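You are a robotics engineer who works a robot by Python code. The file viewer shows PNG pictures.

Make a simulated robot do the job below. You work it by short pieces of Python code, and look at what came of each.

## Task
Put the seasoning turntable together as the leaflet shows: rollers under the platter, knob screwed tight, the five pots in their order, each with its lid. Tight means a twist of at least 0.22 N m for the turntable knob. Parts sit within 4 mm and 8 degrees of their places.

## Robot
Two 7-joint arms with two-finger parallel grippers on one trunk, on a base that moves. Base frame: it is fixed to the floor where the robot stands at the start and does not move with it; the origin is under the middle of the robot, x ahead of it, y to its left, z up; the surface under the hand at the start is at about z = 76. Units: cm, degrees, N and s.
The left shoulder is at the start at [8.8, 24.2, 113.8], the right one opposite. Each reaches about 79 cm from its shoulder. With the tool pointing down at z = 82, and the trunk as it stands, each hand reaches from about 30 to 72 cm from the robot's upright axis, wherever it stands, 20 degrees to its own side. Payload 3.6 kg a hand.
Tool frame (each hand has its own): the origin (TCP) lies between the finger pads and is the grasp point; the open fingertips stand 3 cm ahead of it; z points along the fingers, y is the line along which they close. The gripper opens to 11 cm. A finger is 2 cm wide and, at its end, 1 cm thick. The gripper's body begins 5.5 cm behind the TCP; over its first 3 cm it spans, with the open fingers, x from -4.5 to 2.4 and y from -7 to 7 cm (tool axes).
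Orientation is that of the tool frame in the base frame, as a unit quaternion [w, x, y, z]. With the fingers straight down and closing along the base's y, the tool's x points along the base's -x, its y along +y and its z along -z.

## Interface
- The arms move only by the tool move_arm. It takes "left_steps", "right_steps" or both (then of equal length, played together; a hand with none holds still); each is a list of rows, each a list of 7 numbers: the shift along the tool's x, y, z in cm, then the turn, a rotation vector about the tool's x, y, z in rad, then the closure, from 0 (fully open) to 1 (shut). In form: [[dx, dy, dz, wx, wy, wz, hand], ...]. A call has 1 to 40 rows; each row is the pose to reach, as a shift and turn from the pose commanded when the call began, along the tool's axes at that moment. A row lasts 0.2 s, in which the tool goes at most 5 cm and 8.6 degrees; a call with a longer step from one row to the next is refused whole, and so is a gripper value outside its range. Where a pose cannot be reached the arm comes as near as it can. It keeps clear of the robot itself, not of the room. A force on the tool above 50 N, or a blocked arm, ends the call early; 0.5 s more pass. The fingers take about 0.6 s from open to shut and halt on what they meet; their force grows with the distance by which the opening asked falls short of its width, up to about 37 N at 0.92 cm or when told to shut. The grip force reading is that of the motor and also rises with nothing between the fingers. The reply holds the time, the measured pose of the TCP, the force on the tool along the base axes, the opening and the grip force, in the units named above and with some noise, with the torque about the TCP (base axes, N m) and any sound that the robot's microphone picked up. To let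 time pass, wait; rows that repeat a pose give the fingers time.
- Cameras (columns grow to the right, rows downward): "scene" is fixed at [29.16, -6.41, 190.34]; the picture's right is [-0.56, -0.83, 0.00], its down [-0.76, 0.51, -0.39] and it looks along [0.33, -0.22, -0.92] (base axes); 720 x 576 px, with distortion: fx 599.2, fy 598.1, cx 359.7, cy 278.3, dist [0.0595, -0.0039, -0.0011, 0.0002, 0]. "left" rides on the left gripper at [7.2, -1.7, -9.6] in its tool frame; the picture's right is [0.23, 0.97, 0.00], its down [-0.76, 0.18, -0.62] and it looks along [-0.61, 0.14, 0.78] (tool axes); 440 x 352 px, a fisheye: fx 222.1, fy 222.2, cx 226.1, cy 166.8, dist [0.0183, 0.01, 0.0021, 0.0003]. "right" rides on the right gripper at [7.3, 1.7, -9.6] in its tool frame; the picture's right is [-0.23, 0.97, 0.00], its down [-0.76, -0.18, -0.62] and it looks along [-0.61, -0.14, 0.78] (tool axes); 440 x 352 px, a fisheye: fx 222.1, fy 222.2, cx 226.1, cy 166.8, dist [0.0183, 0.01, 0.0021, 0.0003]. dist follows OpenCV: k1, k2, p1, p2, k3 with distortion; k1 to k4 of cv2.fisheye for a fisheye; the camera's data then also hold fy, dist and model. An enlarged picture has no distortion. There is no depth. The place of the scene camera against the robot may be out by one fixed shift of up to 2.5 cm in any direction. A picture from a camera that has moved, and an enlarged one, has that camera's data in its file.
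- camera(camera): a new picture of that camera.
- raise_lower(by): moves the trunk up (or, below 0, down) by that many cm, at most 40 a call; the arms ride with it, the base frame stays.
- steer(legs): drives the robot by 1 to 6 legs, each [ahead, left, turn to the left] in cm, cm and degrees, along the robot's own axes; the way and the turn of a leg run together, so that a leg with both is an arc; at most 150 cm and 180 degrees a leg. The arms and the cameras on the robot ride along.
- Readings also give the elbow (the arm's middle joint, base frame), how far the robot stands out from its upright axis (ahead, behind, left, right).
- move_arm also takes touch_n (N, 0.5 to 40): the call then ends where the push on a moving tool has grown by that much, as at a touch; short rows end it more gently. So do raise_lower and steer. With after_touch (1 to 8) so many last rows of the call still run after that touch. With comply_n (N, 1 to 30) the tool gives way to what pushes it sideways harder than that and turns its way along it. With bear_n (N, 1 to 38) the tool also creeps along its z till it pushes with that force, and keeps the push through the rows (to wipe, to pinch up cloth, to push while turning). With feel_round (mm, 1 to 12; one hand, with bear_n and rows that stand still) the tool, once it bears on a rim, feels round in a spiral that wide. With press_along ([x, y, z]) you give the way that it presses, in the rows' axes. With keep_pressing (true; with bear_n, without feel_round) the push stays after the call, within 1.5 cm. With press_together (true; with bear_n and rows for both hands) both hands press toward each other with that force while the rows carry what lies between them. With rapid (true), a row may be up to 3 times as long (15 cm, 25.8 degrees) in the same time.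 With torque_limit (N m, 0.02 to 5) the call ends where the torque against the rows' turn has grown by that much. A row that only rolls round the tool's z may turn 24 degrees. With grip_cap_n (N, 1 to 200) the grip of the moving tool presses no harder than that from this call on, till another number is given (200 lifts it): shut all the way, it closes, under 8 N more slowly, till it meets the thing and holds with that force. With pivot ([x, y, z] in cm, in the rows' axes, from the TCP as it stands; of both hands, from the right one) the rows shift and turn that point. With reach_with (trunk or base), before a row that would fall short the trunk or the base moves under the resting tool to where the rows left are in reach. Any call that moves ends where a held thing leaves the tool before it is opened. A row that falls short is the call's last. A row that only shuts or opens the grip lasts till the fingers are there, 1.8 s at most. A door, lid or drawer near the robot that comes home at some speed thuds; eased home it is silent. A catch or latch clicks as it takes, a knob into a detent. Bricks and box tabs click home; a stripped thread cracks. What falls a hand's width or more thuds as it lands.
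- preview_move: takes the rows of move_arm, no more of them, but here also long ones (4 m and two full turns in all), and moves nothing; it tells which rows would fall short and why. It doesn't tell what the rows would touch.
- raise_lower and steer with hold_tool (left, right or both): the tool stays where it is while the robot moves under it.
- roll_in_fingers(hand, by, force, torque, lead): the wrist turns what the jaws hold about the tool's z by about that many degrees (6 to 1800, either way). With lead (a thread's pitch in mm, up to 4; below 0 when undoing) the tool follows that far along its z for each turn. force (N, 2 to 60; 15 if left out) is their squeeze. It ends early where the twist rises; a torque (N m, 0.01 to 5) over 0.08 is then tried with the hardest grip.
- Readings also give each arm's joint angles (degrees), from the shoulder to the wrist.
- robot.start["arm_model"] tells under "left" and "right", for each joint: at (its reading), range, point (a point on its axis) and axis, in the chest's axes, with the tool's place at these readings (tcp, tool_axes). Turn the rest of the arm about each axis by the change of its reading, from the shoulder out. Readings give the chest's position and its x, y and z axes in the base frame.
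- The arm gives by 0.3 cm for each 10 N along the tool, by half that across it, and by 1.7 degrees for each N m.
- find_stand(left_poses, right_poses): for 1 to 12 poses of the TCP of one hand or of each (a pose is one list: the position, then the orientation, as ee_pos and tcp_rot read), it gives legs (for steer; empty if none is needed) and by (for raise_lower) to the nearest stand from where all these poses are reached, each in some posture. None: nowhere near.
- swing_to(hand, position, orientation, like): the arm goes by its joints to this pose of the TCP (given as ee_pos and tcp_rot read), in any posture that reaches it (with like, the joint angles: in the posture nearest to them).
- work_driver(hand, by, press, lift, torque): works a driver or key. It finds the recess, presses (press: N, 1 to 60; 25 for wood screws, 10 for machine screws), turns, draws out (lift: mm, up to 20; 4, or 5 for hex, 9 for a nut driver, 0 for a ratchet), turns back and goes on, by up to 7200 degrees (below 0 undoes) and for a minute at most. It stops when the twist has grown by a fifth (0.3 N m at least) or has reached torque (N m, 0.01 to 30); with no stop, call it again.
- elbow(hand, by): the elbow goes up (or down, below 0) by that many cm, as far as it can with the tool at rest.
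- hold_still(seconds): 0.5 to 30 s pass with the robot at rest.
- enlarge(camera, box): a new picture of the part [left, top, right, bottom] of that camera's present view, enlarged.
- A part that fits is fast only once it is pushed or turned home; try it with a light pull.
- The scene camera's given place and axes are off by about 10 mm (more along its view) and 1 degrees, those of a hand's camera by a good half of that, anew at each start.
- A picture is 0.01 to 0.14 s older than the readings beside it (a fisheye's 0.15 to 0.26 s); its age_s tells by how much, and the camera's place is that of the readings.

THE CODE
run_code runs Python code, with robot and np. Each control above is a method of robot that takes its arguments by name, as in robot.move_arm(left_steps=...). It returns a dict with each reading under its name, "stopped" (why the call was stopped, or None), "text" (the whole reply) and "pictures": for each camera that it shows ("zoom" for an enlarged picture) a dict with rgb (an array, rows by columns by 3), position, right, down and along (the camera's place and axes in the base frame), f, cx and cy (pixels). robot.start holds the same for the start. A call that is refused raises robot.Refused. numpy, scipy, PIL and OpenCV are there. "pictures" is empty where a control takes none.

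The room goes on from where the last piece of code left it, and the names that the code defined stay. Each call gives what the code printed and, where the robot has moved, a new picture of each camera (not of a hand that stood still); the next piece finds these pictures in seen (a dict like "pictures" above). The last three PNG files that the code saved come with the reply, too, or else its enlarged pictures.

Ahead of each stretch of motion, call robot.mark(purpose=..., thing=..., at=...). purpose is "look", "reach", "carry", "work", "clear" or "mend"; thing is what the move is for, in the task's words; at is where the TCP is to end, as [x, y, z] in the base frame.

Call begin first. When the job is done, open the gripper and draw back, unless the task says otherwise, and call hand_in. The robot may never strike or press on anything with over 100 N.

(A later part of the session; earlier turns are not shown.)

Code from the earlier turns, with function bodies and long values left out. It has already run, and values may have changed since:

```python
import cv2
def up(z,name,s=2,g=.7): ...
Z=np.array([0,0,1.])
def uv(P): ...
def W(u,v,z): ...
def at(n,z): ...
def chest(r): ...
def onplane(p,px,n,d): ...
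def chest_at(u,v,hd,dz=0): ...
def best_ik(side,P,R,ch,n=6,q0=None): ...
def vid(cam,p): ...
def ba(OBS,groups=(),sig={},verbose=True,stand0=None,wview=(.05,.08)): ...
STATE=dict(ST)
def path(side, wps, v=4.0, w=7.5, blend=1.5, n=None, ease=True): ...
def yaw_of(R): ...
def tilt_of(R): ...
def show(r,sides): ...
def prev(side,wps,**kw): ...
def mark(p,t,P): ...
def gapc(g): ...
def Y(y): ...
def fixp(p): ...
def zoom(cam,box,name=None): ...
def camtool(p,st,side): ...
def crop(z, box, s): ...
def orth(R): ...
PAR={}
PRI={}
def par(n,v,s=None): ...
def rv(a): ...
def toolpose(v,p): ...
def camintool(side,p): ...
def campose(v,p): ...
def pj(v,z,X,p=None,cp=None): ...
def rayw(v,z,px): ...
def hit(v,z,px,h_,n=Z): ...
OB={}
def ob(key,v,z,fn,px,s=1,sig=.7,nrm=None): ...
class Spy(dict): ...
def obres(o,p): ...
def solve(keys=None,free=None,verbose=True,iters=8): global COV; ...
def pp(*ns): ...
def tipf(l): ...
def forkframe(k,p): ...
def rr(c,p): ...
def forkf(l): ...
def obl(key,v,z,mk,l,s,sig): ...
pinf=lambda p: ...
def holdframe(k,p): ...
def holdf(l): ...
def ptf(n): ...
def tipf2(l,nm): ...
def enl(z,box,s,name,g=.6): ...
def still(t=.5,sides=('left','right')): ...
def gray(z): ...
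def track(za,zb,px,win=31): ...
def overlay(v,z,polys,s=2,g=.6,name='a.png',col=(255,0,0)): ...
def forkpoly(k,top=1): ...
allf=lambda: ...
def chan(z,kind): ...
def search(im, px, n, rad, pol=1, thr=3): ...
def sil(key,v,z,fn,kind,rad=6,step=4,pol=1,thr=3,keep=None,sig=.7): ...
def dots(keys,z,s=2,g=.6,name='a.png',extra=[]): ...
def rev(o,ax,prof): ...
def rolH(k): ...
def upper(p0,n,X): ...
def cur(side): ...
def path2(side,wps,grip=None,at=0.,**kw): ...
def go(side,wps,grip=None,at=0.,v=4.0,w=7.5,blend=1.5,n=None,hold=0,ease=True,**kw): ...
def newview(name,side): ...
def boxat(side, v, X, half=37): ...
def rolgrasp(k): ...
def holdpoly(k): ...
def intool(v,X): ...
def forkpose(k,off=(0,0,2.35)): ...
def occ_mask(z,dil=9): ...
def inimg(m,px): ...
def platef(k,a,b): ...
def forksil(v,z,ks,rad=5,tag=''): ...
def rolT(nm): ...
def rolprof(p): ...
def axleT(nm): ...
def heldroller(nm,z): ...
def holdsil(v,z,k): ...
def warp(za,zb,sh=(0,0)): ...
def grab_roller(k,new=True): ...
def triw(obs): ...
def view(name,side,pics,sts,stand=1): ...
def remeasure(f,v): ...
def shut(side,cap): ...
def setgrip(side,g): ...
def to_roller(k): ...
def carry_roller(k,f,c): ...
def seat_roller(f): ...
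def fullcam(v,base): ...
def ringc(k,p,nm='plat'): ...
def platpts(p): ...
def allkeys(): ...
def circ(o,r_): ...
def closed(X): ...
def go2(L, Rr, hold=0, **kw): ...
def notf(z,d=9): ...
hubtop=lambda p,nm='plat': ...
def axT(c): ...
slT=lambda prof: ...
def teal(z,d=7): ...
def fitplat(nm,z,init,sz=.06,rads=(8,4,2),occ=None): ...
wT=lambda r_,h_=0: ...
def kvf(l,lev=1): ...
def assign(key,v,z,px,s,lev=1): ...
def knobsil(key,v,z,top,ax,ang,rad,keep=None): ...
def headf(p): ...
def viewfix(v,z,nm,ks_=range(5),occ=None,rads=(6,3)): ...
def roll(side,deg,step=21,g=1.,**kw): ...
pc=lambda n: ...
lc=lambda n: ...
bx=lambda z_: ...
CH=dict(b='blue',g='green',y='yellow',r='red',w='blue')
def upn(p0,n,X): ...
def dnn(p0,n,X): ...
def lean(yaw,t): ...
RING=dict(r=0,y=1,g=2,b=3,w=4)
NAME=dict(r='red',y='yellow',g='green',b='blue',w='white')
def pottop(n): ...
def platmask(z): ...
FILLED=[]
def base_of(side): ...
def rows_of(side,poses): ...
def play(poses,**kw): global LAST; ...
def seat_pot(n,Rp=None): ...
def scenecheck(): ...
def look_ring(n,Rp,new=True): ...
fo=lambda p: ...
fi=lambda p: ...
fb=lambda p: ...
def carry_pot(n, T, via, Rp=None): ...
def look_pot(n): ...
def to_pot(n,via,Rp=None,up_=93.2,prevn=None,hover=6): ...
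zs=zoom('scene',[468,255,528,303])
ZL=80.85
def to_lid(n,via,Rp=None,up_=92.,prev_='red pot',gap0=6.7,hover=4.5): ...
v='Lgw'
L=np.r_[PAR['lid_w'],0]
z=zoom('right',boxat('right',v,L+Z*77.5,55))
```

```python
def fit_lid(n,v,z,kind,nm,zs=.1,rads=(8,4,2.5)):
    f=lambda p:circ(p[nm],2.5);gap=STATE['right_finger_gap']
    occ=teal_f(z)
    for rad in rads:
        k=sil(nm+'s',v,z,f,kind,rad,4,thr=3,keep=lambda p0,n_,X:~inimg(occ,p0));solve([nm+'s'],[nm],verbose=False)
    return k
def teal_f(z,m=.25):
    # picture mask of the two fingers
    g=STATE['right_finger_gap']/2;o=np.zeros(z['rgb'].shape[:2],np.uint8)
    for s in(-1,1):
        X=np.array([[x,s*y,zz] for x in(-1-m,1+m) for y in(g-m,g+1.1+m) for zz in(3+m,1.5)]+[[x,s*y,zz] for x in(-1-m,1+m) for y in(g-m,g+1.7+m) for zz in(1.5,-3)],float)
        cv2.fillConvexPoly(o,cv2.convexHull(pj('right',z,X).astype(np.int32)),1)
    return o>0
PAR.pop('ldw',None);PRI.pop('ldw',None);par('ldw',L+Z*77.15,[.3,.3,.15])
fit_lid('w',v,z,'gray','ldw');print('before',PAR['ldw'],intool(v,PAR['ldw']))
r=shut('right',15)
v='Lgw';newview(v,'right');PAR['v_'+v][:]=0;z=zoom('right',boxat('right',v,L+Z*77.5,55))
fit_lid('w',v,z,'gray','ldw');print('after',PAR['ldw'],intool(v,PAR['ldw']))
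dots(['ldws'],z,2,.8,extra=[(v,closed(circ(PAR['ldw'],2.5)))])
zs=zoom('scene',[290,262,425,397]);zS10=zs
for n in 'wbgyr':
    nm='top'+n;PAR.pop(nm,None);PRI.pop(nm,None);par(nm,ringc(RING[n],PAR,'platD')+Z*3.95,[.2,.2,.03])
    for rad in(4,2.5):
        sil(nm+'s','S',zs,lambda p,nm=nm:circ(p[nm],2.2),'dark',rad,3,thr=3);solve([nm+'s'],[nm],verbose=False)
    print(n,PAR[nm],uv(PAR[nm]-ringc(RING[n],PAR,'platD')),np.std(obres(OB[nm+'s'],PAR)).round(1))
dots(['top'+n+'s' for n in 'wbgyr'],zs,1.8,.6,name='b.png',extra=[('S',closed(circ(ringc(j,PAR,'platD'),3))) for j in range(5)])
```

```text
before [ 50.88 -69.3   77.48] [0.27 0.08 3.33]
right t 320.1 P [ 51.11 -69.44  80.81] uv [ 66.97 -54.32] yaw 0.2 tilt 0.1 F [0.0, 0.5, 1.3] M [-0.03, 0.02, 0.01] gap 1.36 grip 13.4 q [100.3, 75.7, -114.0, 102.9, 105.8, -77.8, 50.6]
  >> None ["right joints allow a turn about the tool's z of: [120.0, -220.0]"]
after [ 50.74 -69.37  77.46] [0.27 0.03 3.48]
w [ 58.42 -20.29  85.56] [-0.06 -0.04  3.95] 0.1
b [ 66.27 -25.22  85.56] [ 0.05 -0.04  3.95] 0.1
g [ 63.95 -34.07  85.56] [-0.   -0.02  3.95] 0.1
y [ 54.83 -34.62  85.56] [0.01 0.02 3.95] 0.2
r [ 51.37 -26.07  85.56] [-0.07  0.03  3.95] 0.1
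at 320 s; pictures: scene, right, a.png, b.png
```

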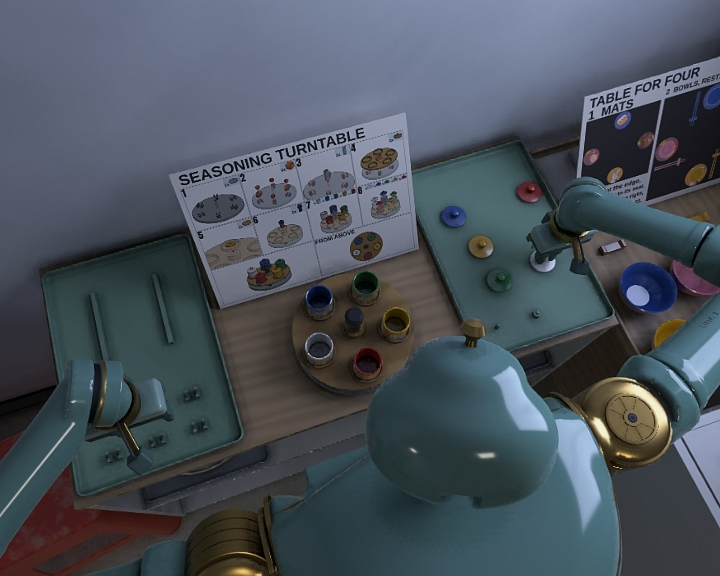

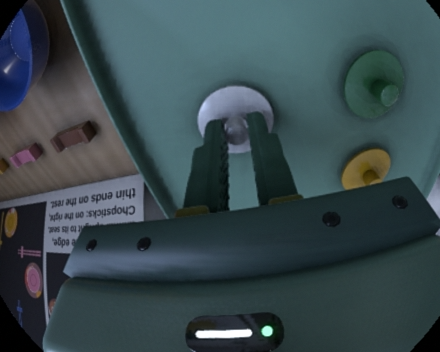

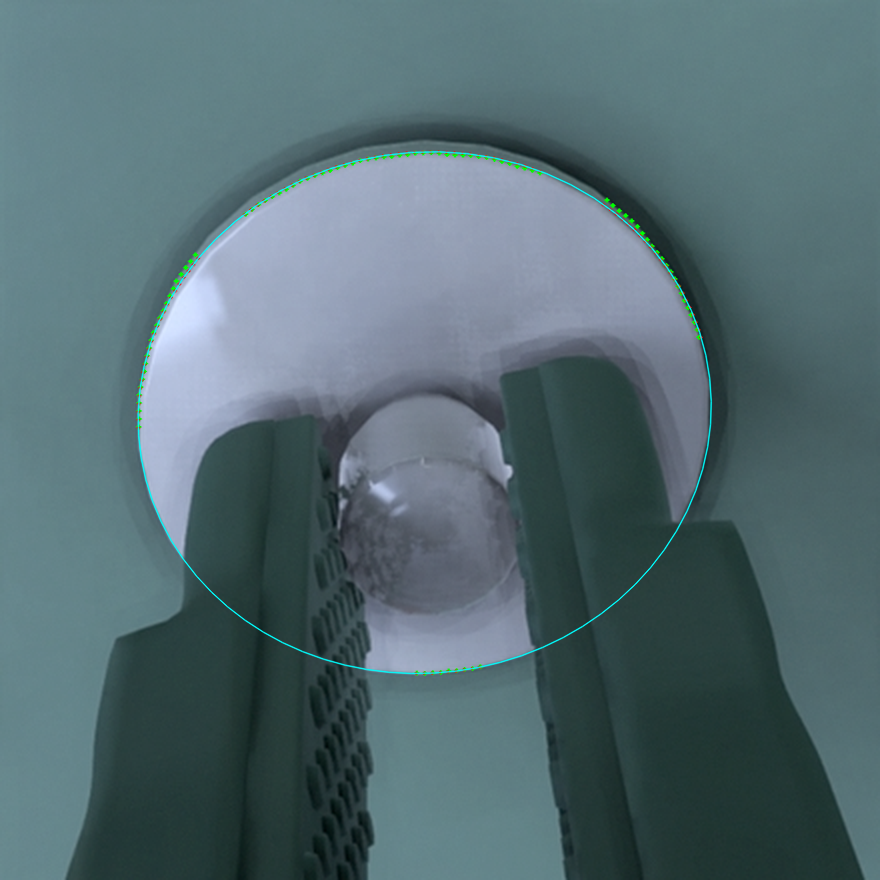

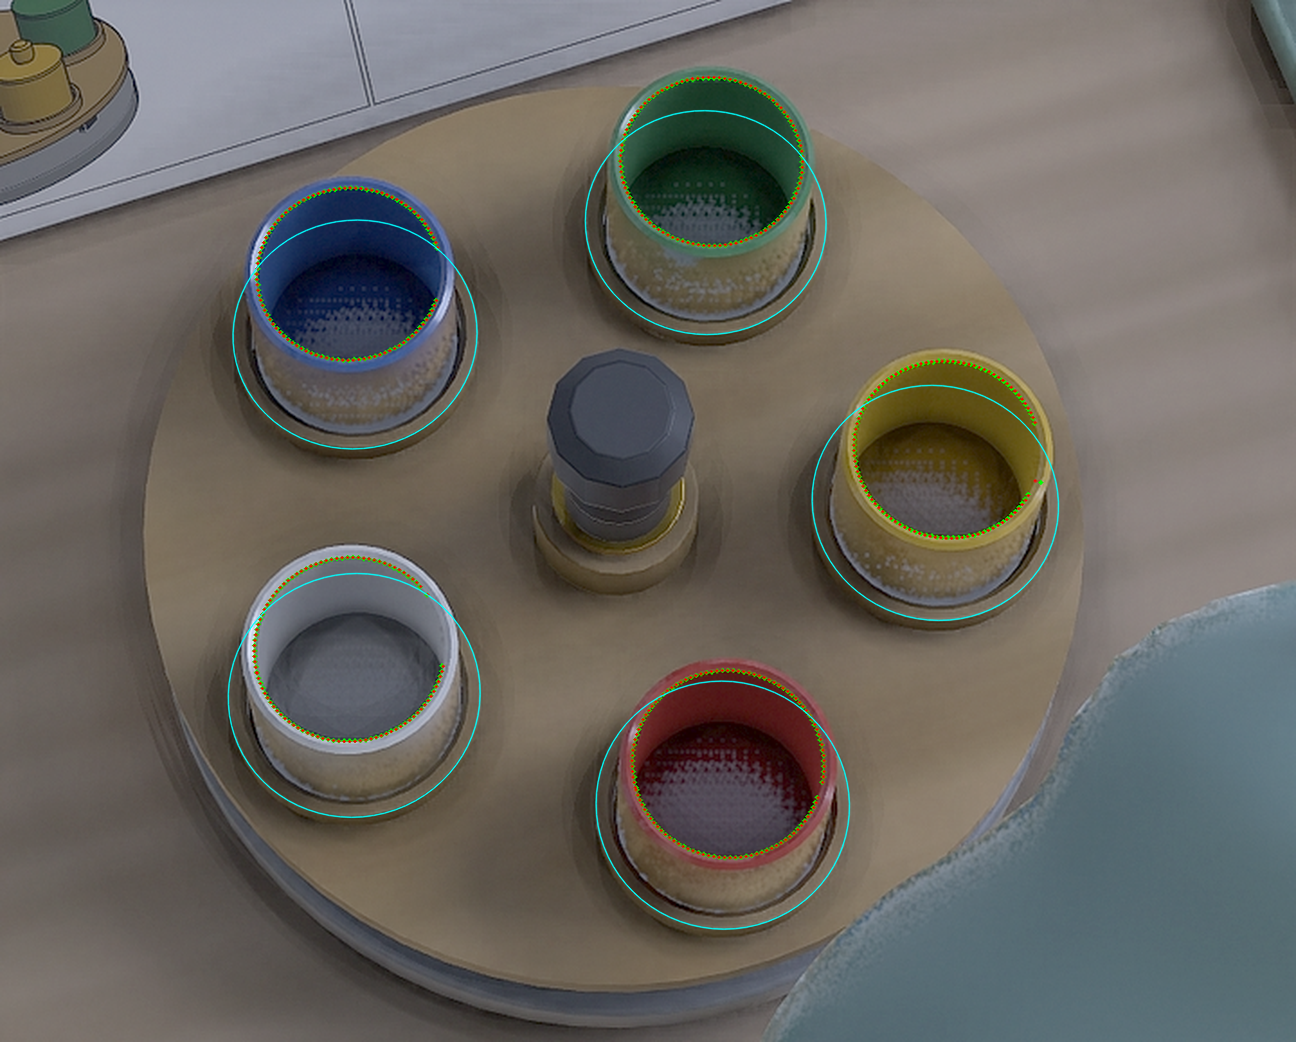

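```python
HL={}
def carry_lid(n,b,via,Rp=None):
    Rp=Y(0) if Rp is None else Rp
    P0,R0_=cur('right');HL[n]=np.array(b,float);T=PAR['top'+n];Ph=T+Z*.8-Rp@HL[n]
    wp=[(P0+Z*3,R0_)]+[(a,Rp) for a in via]+[(Ph+Z*3.,Rp),(Ph,Rp)]
    t_=robot.preview_move(right_steps=rows_of('right',path2('right',wp)))['text'];assert 'every row' in t_,t_
    mark('carry',NAME[n]+' lid',Ph-Z*1.3)
    go('right',wp,v=3.6,blend=1.,hold=2)
carry_lid('w',[.15,0,4.41],[W(66,-46,89),W(62.5,-24,94.3),W(62,-11,94.4)])
v='Lhw';newview(v,'right');T=PAR['topw']
z=zoom('right',boxat('right',v,T,58))
overlay(v,z,[closed(circ(T,2.5)),closed(circ(T,2.2)),closed(circ(T-Z*3.95,3))],2,.8,name='a.png')
newview('Lside','left');zl=zoom('left',boxat('left','Lside',T+Z*.5,37));
overlay('Lside',zl,[closed(circ(T,2.5))],2,.7,name='b.png')
```

```text
right t 324.3 P [ 58.48 -20.18  90.69] uv [61.68 -4.79] yaw 0.1 tilt 0.1 F [0.2, -0.7, 0.3] M [0.0, 0.0, -0.04] gap 1.36 grip 13.6 q [111.4, 1.0, -106.8, 101.9, 121.8, -85.3, 123.1]
  >> None ["right joints allow a turn about the tool's z of: [90.0, -330.0]"]
at 324 s; pictures: scene, right, a.png, b.png
```

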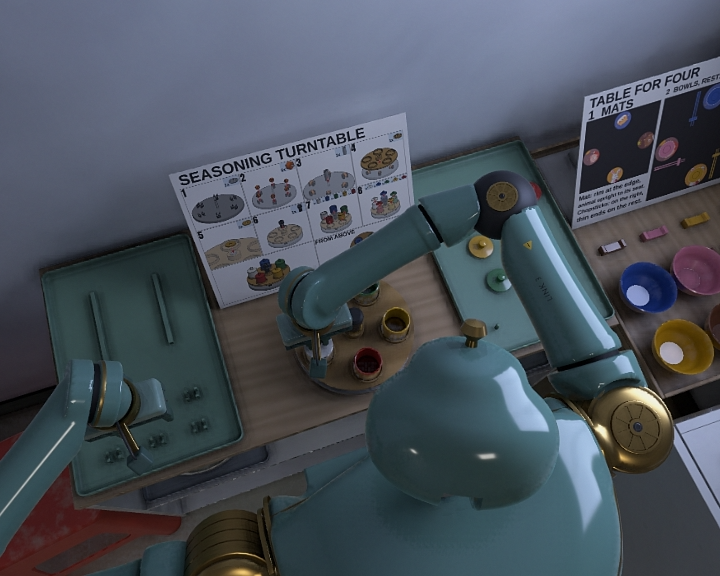

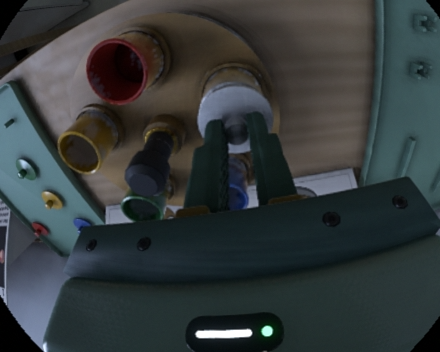

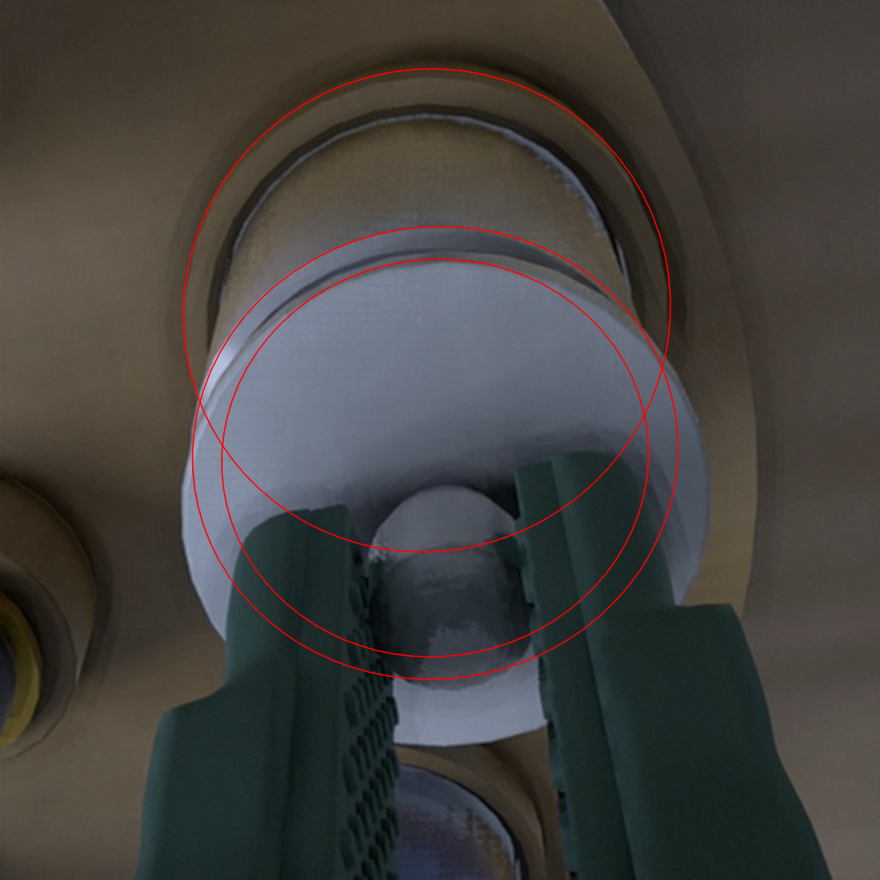

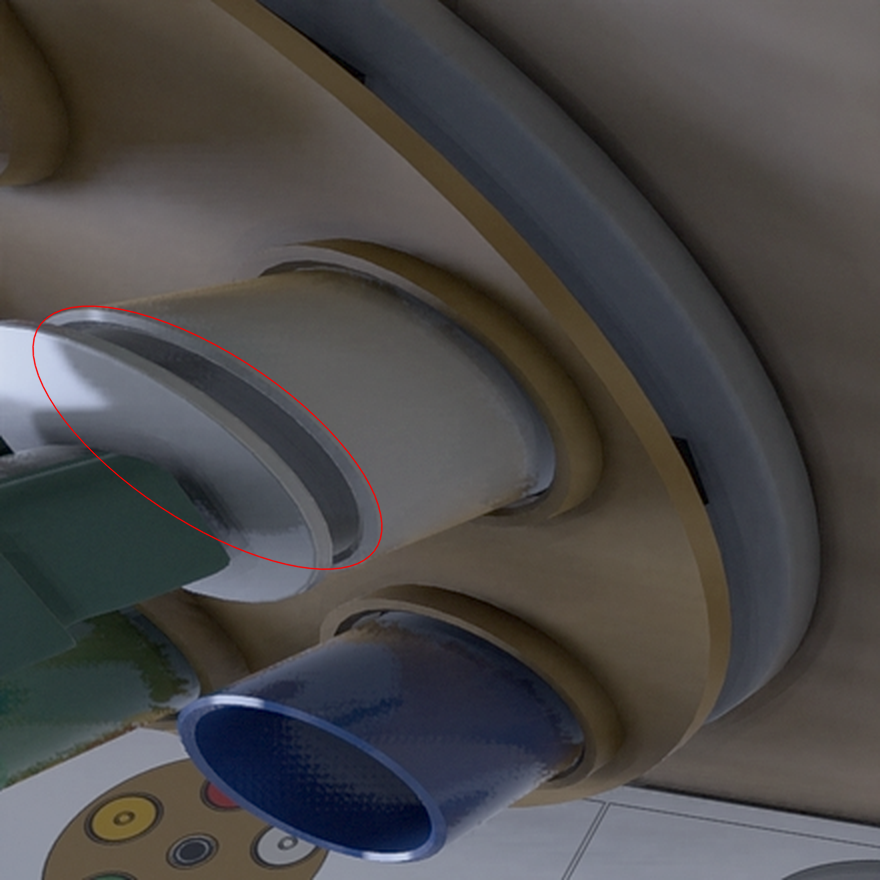

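```python
def fixpots(v,side,names,half=40):
    ks=[];zz={}
    for n in names: zz[n]=zoom(side,boxat(side,v,PAR['top'+n],half))
    for rad in(6,3):
        ks=[]
        for n in names:
            k='fx%s%s'%(v,n)
            if sil(k,v,zz[n],lambda p,n=n:circ(p['top'+n],2.2),'dark',rad,4,thr=4): ks.append(k)
        solve(ks,['v_'+v],verbose=False)
    print(v,PAR['v_'+v],[round(float(np.std(obres(OB[k],PAR))),1) for k in ks]);return ks,zz
ks,zz=fixpots('Lhw','right','ry',45)
ks,zz=fixpots('Lside','left','b',37)
P,R=cur('right');c=P+R@np.array([.15,0,3.62])
overlay('Lside',zl,[closed(circ(T,2.5)),closed(circ(c,2.53))],2,.7,name='b.png')
overlay('Lhw',z,[closed(circ(T,2.5)),closed(circ(c,2.53))],2,.7,name='a.png')
print(uv(c-T))
```

```text
Lhw [-0.01  0.07  0.1   0.04  0.09  0.06] [0.2, 0.1]
Lside [-0.02  0.07 -0.04  0.04  0.02 -0.01] [0.2]
[-0.09  0.15  1.54]
at 324 s; pictures: b.png, a.png
```

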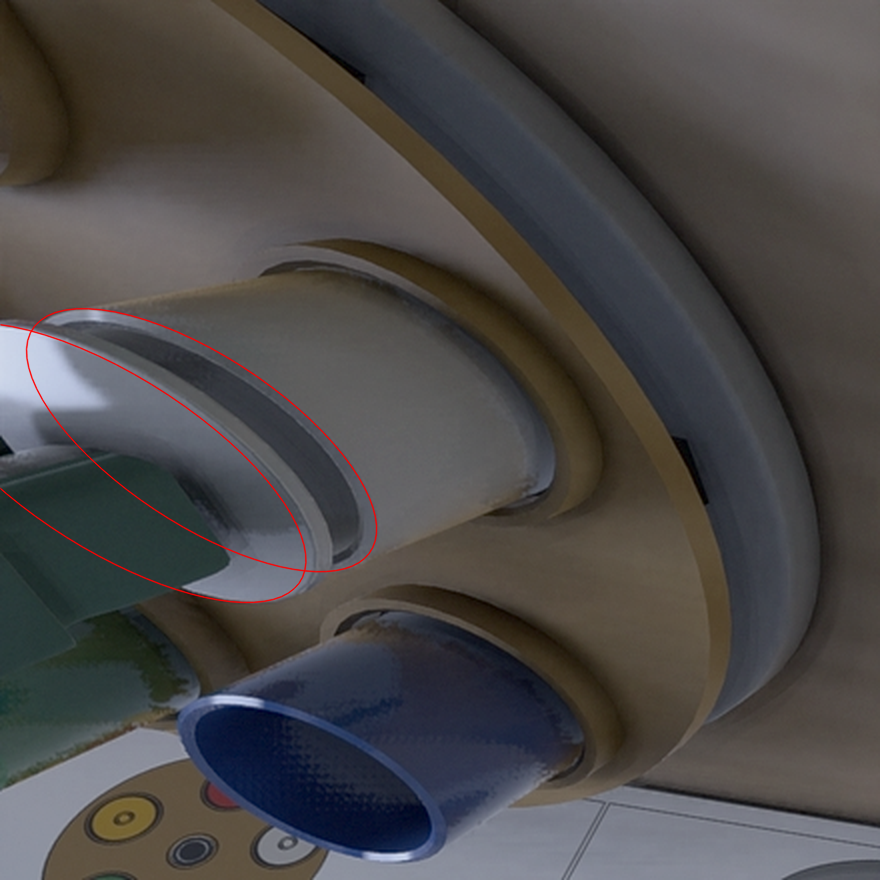

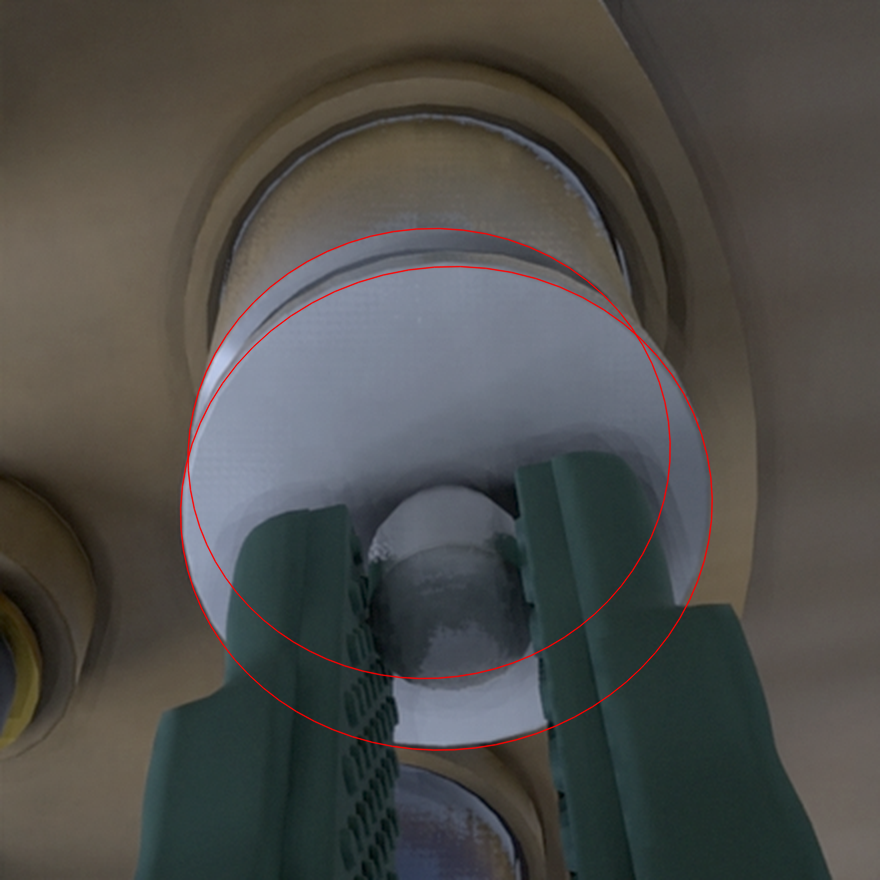

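```python
HL['w']=np.array([.13,0,4.41]);PLUG=.45
def seat_lid(n,Rp=None,tn=5):
    Rp=Y(0) if Rp is None else Rp
    T=PAR['top'+n];b=HL[n];Pa=T+Z*.5-Rp@b;Pt=T-Z*PLUG-Rp@b
    mark('carry',NAME[n]+' lid',Pt)
    p=[(Pa,Rp,1.),(Pa-Z*.1,Rp,1.)]+[(Pa-Z*.1+(Pt-Z*.4-Pa)*s,Rp,1.) for s in np.linspace(0,1,6)[1:]]
    r=play({'right':p},touch_n=tn);dz=cur('right')[0][2]-Pt[2];print('dz',round(dz,2),'xy',uv(cur('right')[0]-Pt))
    up(zoom('right',[170,55,300,185]),'c.png',1.6,.7)
    up(zoom('left',boxat('left','Lside',T,37)),'b.png',1.8,.7);return dz
dz=seat_lid('w')
```

```text
right t 326.2 P [ 58.56 -20.43  89.66] uv [61.82 -5.01] yaw 0.1 tilt 0.1 F [0.3, 0.1, 1.1] M [0.01, 0.0, 0.03] gap 1.39 grip 13.8 q [110.2, 1.2, -107.7, 101.7, 120.1, -84.5, 122.7]
  >> stopped in row 7 (right hand): the force on the tool changed by as much as was asked; the commanded pose now lies on the row's line, as far along as the tool got ["right joints allow a turn about the tool's z of: [90.0, -330.0]", "stopped in row 7 (right hand): the force on the tool changed by as much as was asked; the commanded pose now lies on the row's line, as far along as the tool got"]
dz 0.14 xy [ 0.04 -0.1   0.14]
at 326 s; pictures: scene, right, c.png, b.png
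```

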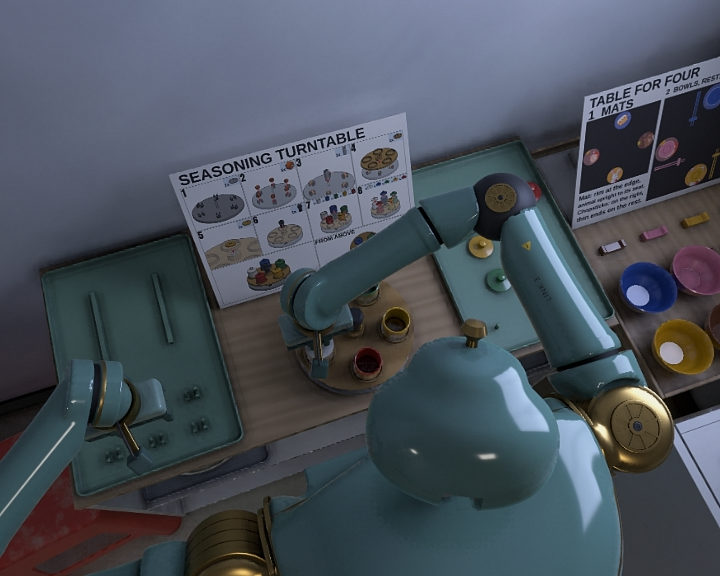

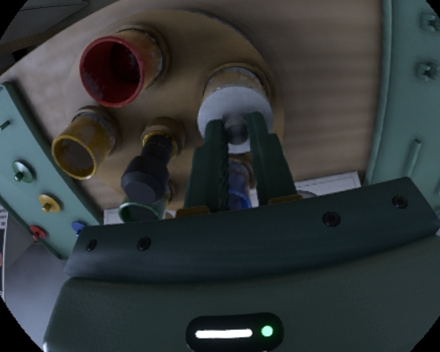

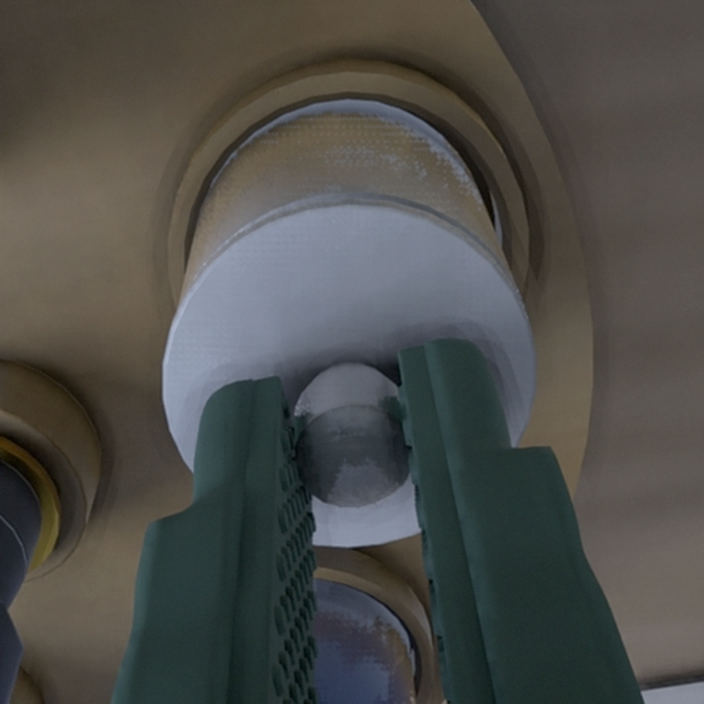

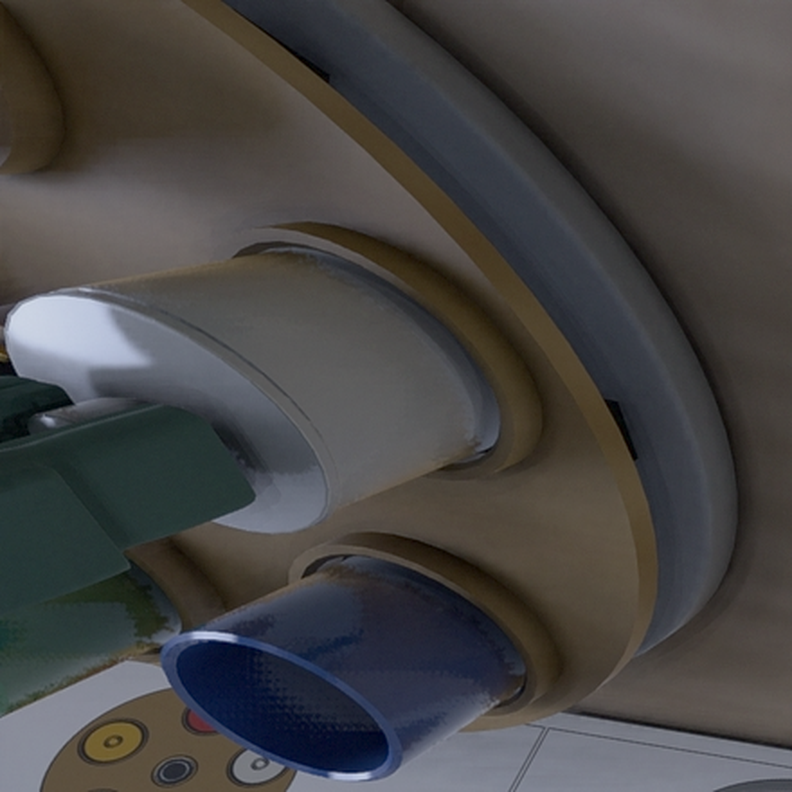

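```python
P,R=cur('right');mark('work','white lid',P-Z*.15)
r=play({'right':[(P-Z*d,Y(0),1.) for d in (.15,.3,.45,.6)]},touch_n=10)
print(cur('right')[0]-P);print([l for l in r['text'].split('\n') if 'sound' in l or 'hear' in l or 'click' in l])
up(zoom('left',boxat('left','Lside',T,37)),'b.png',1.8,.7)
```

```text
right t 327.7 P [ 58.53 -20.48  89.65] uv [61.8  -5.07] yaw 0.1 tilt 0.1 F [0.7, 0.8, 2.6] M [0.04, 0.0, -0.01] gap 1.39 grip 13.5 q [110.2, 1.4, -107.7, 101.9, 120.0, -84.3, 122.7]
  >> stopped in row 4 (right hand): the force on the tool changed by as much as was asked; the commanded pose now lies on the row's line, as far along as the tool got ["right joints allow a turn about the tool's z of: [90.0, -330.0]", "stopped in row 4 (right hand): the force on the tool changed by as much as was asked; the commanded pose now lies on the row's line, as far along as the tool got"]
[-0.03 -0.05 -0.01]
[]
at 328 s; pictures: scene, b.png
```

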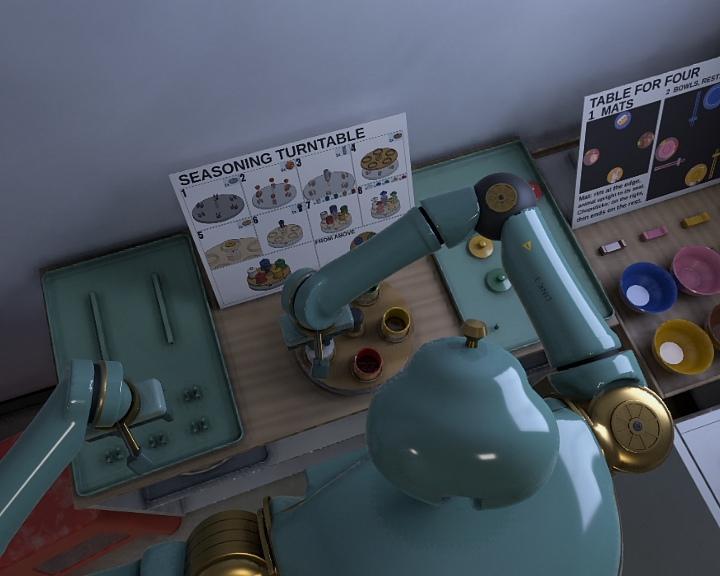

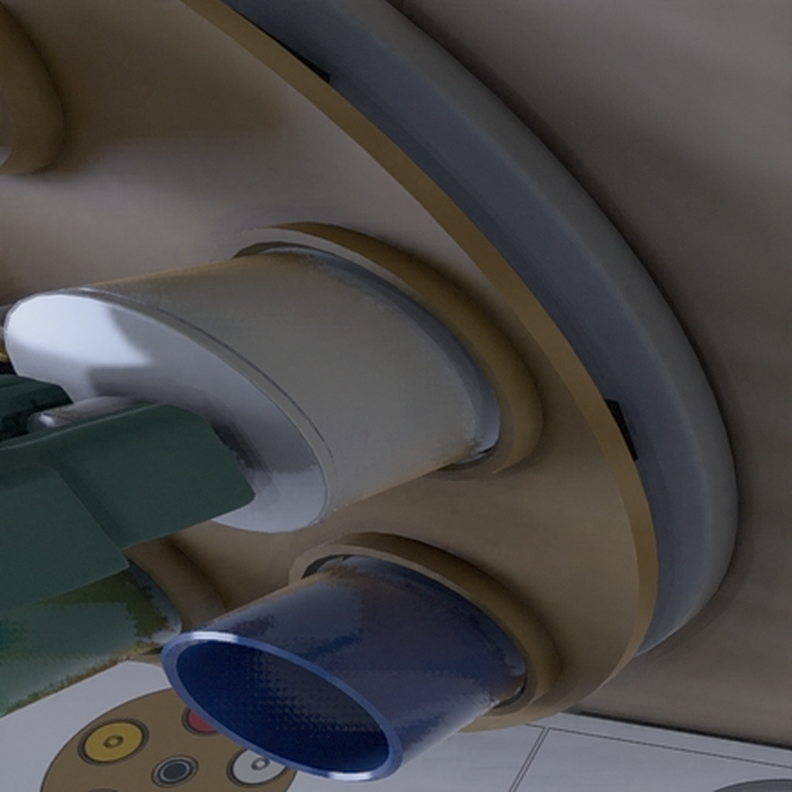

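```python
PLUG=.35;LIDS=['w']
def to_lid(n,via,Rp=None,up_=92.,prev_='red pot',gap0=3.6,hover=4.5):
    Rp=Y(0) if Rp is None else Rp
    P0,R0_=cur('right');Pg=np.r_[PAR['lid_'+n],ZL-3]-Rp[:,2]*3
    a=P0.copy();a[2]=up_
    Rw=[(a,R0_)]+[(q,Rp) for q in via]+[(Pg+Z*hover,Rp),(Pg,Rp)]
    t=robot.preview_move(right_steps=rows_of('right',path2('right',Rw)))['text'];assert 'every row' in t,t
    mark('clear',prev_,P0+Z*3);setgrip('right',gapc(gap0))
    mark('reach',NAME[n]+' lid',Pg)
    r=go('right',Rw,v=3.6,blend=1.,hold=1)
    e=cur('right')[0]-Pg;print('landed',uv(e));assert r['stopped'] is None and np.linalg.norm(e[:2])<.45 and -.25<e[2]<.3
    r=shut('right',15);assert 1.2<r['right_finger_gap']<1.55
    return look_lid(n)
def look_lid(n):
    v='Lg'+n;newview(v,'right');PAR['v_'+v][:]=0;L=np.r_[PAR['lid_'+n],77.1];z=zoom('right',boxat('right',v,L+Z*.4,55));nm='ld'+n
    PAR.pop(nm,None);PRI.pop(nm,None);par(nm,L,[.3,.3,.08]);occ=teal_f(z)
    for rad in(9,4,2.5):
        sil(nm+'s',v,z,lambda p:circ(p[nm],2.54),CH[n],rad,4,thr=2,keep=lambda p0,n_,X:~inimg(occ,p0));solve([nm+'s'],[nm],verbose=False)
    c=intool(v,PAR[nm]);print('lid',PAR[nm]-L,'in tool',c,'rms',np.std(obres(OB[nm+'s'],PAR)).round(1))
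    dots([nm+'s'],z,2,.8,extra=[(v,closed(circ(PAR[nm],2.54)))]);return intool(v,np.r_[PAR[nm][:2],76.4])*[1,0,1]
print(CH)
b=to_lid('b',[W(66,-22,93.2),W(75,-38,90)],up_=93.2,prev_='white lid')
print(b)
```

```text
{'b': 'blue', 'g': 'green', 'y': 'yellow', 'r': 'red', 'w': 'blue'}
right t 328.2 P [ 58.57 -20.56  89.49] uv [61.86 -5.13] yaw 0.1 tilt 0.1 F [-0.6, -0.3, -0.7] M [-0.04, 0.0, 0.0] gap 3.55 grip 0.1 q [110.1, 1.4, -107.7, 101.8, 120.0, -84.3, 122.6]
  >> None ["right joints allow a turn about the tool's z of: [90.0, -330.0]"]
right t 332.1 P [ 69.36 -60.33  80.92] uv [ 82.33 -40.9 ] yaw 0.2 tilt 0.1 F [0.2, -0.2, -0.1] M [-0.01, 0.02, 0.03] gap 3.55 grip 0.0 q [94.0, 39.8, -104.7, 70.4, 115.3, -83.0, 55.0]
  >> None ["right joints allow a turn about the tool's z of: [130.0, -230.0]"]
landed [0.21 0.05 0.07]
right t 333.7 P [ 69.37 -60.34  80.95] uv [ 82.34 -40.91] yaw -0.1 tilt 0.0 F [0.2, -1.4, 1.9] M [0.0, -0.02, 0.0] gap 1.38 grip 13.5 q [94.0, 39.9, -104.8, 70.6, 115.0, -82.9, 55.5]
  >> None ["right joints allow a turn about the tool's z of: [130.0, -230.0]"]
lid [0.07 0.08 0.12] in tool [ 0.17 -0.01  3.69] rms 0.2
[ 0.17 -0.    4.51]
at 334 s; pictures: scene, right, a.png
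```

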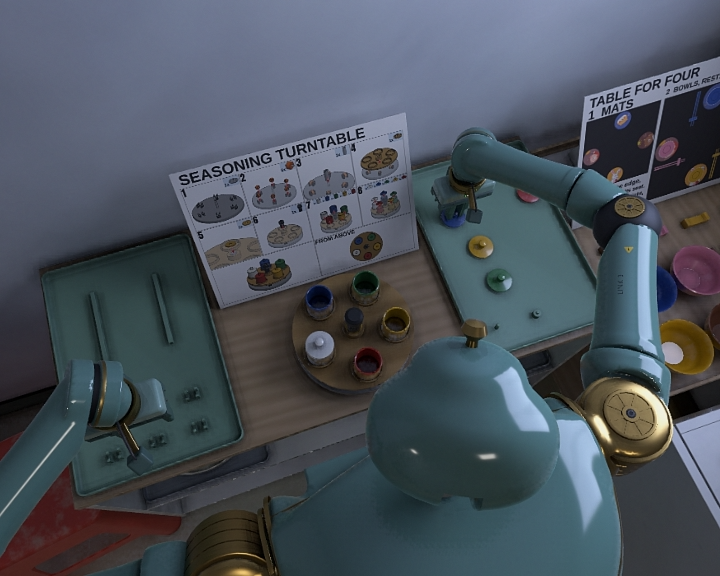

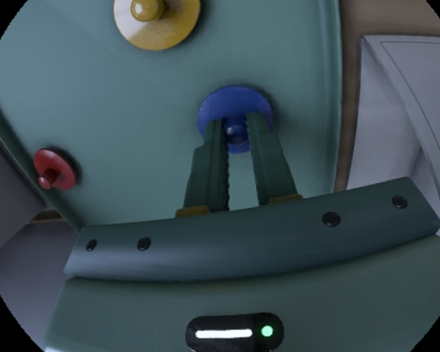

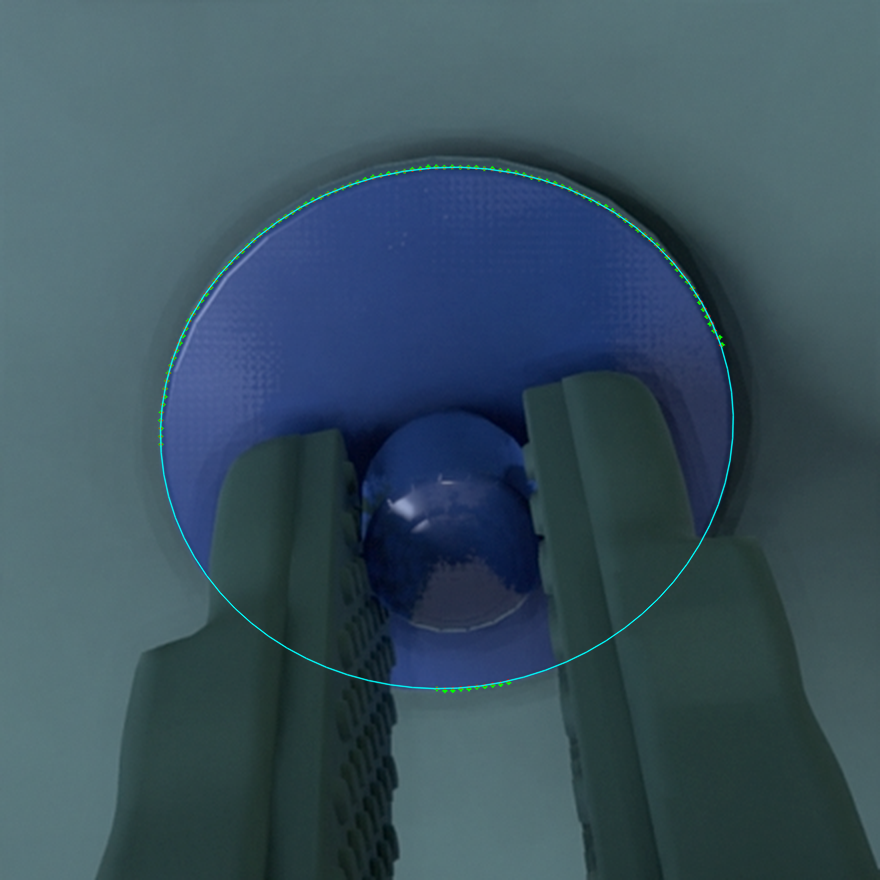

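```python
def tops(names):
    zs=zoom('scene',[290,262,425,397])
    for n in names:
        nm='top'+n;old=PAR[nm].copy();PRI[nm]=(old.copy(),np.array([.3,.3,.01]))
        for rad in(5,2.5):
            sil(nm+'s','S',zs,lambda p,nm=nm:circ(p[nm],2.2),'dark',rad,3,thr=3);solve([nm+'s'],[nm],verbose=False)
        print(n,'moved',uv(PAR[nm]-old),np.std(obres(OB[nm+'s'],PAR)).round(1))
    return zs
def look_top(n,Rp=None):
    v='Lh'+n;newview(v,'right');PAR['v_'+v][:]=0;T=PAR['top'+n];z=zoom('right',boxat('right',v,T,62));P,R=cur('right')
    c=HL[n]+R.T@Z*.73
    print('lid - pot',uv(P+R@HL[n]-T))
    overlay(v,z,[closed(circ(T,2.5)),closed(circ(P+R@c,2.54)),closed(circ(ringc(RING[n],PAR,'platD'),3))],2,.6,name='a.png');return z
tops('bgyr')
carry_lid('b',[.14,0,4.5],[W(79,-39.5,88),W(71,-26,93),W(70.4,-15,93.6)])
z=look_top('b')
newview('Lside','left');zl=zoom('left',boxat('left','Lside',PAR['topb']+Z*.5,37));P,R=cur('right')
overlay('Lside',zl,[closed(circ(PAR['topb'],2.5)),closed(circ(P+R@HL['b']+Z*.73,2.54))],2,.7,name='b.png')
```

```text
b moved [-0.  0. -0.] 0.1
g moved [ 0.02 -0.   -0.  ] 0.1
y moved [ 0.02 -0.02 -0.  ] 0.3
r moved [ 0.01 -0.03 -0.  ] 0.1
right t 337.3 P [ 66.16 -25.21  90.86] uv [70.38 -7.72] yaw -0.1 tilt 0.0 F [-0.4, -0.6, -1.4] M [-0.03, 0.0, 0.0] gap 1.38 grip 13.6 q [110.3, 5.4, -107.3, 88.9, 125.4, -88.0, 107.1]
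  >> None ["right joints allow a turn about the tool's z of: [100.0, -310.0]"]
lid - pot [-0.17 -0.06  0.81]
at 337 s; pictures: scene, right, a.png, b.png
```

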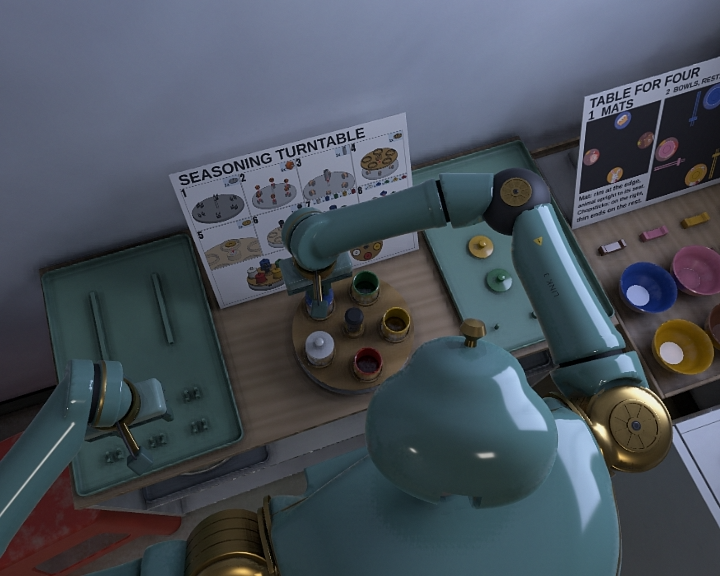

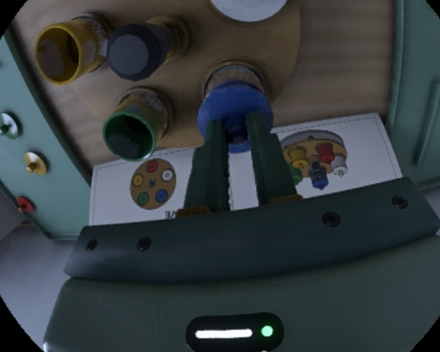

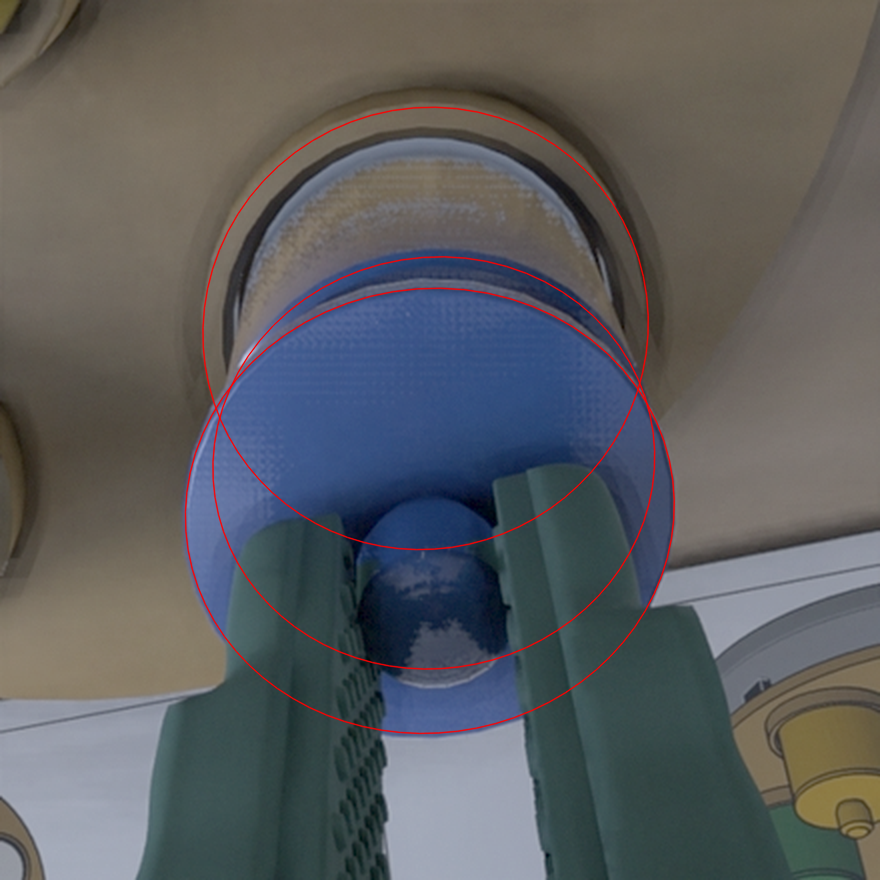

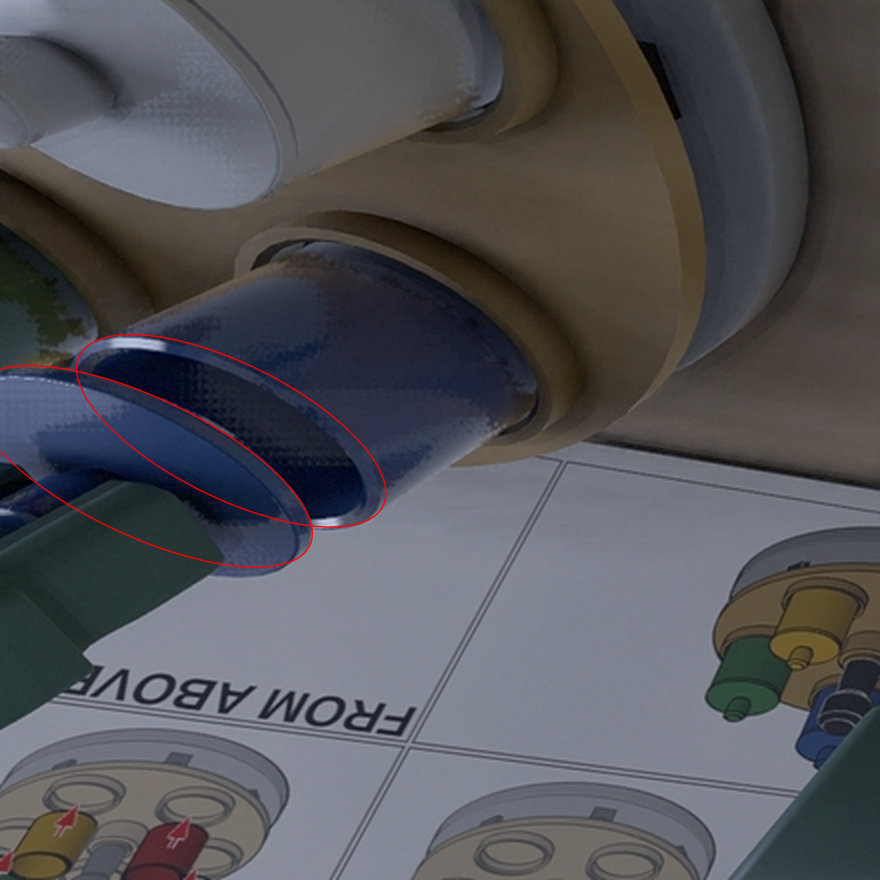

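```python
ks,zz=fixpots('Lhb','right','gy',45)
P,R=cur('right');print('lid - pot',uv(P+R@HL['b']-PAR['topb']))
overlay('Lhb',z,[closed(circ(PAR['topb'],2.5)),closed(circ(P+R@HL['b']+Z*.73,2.54))],2,.6,name='a.png')
assert np.abs(PAR['v_Lhb'][:3]).max()<.3
dz=seat_lid('b',tn=8)
```

```text
Lhb [ 0.03  0.01  0.11 -0.1   0.   -0.01] [0.1, 0.1]
lid - pot [-0.13 -0.05  0.92]
right t 339.4 P [ 66.46 -25.18  89.47] uv [70.66 -7.61] yaw -0.1 tilt 0.1 F [-0.6, 0.8, 1.3] M [0.04, -0.01, 0.0] gap 1.38 grip 14.2 q [108.5, 4.8, -107.8, 87.7, 123.6, -87.1, 106.4]
  >> stopped in row 7 (right hand): the force on the tool changed by as much as was asked; the commanded pose now lies on the row's line, as far along as the tool got ["right joints allow a turn about the tool's z of: [100.0, -310.0]", "stopped in row 7 (right hand): the force on the tool changed by as much as was asked; the commanded pose now lies on the row's line, as far along as the tool got"]
dz -0.24 xy [ 0.03  0.09 -0.24]
at 339 s; pictures: scene, right, a.png, c.png, b.png
```

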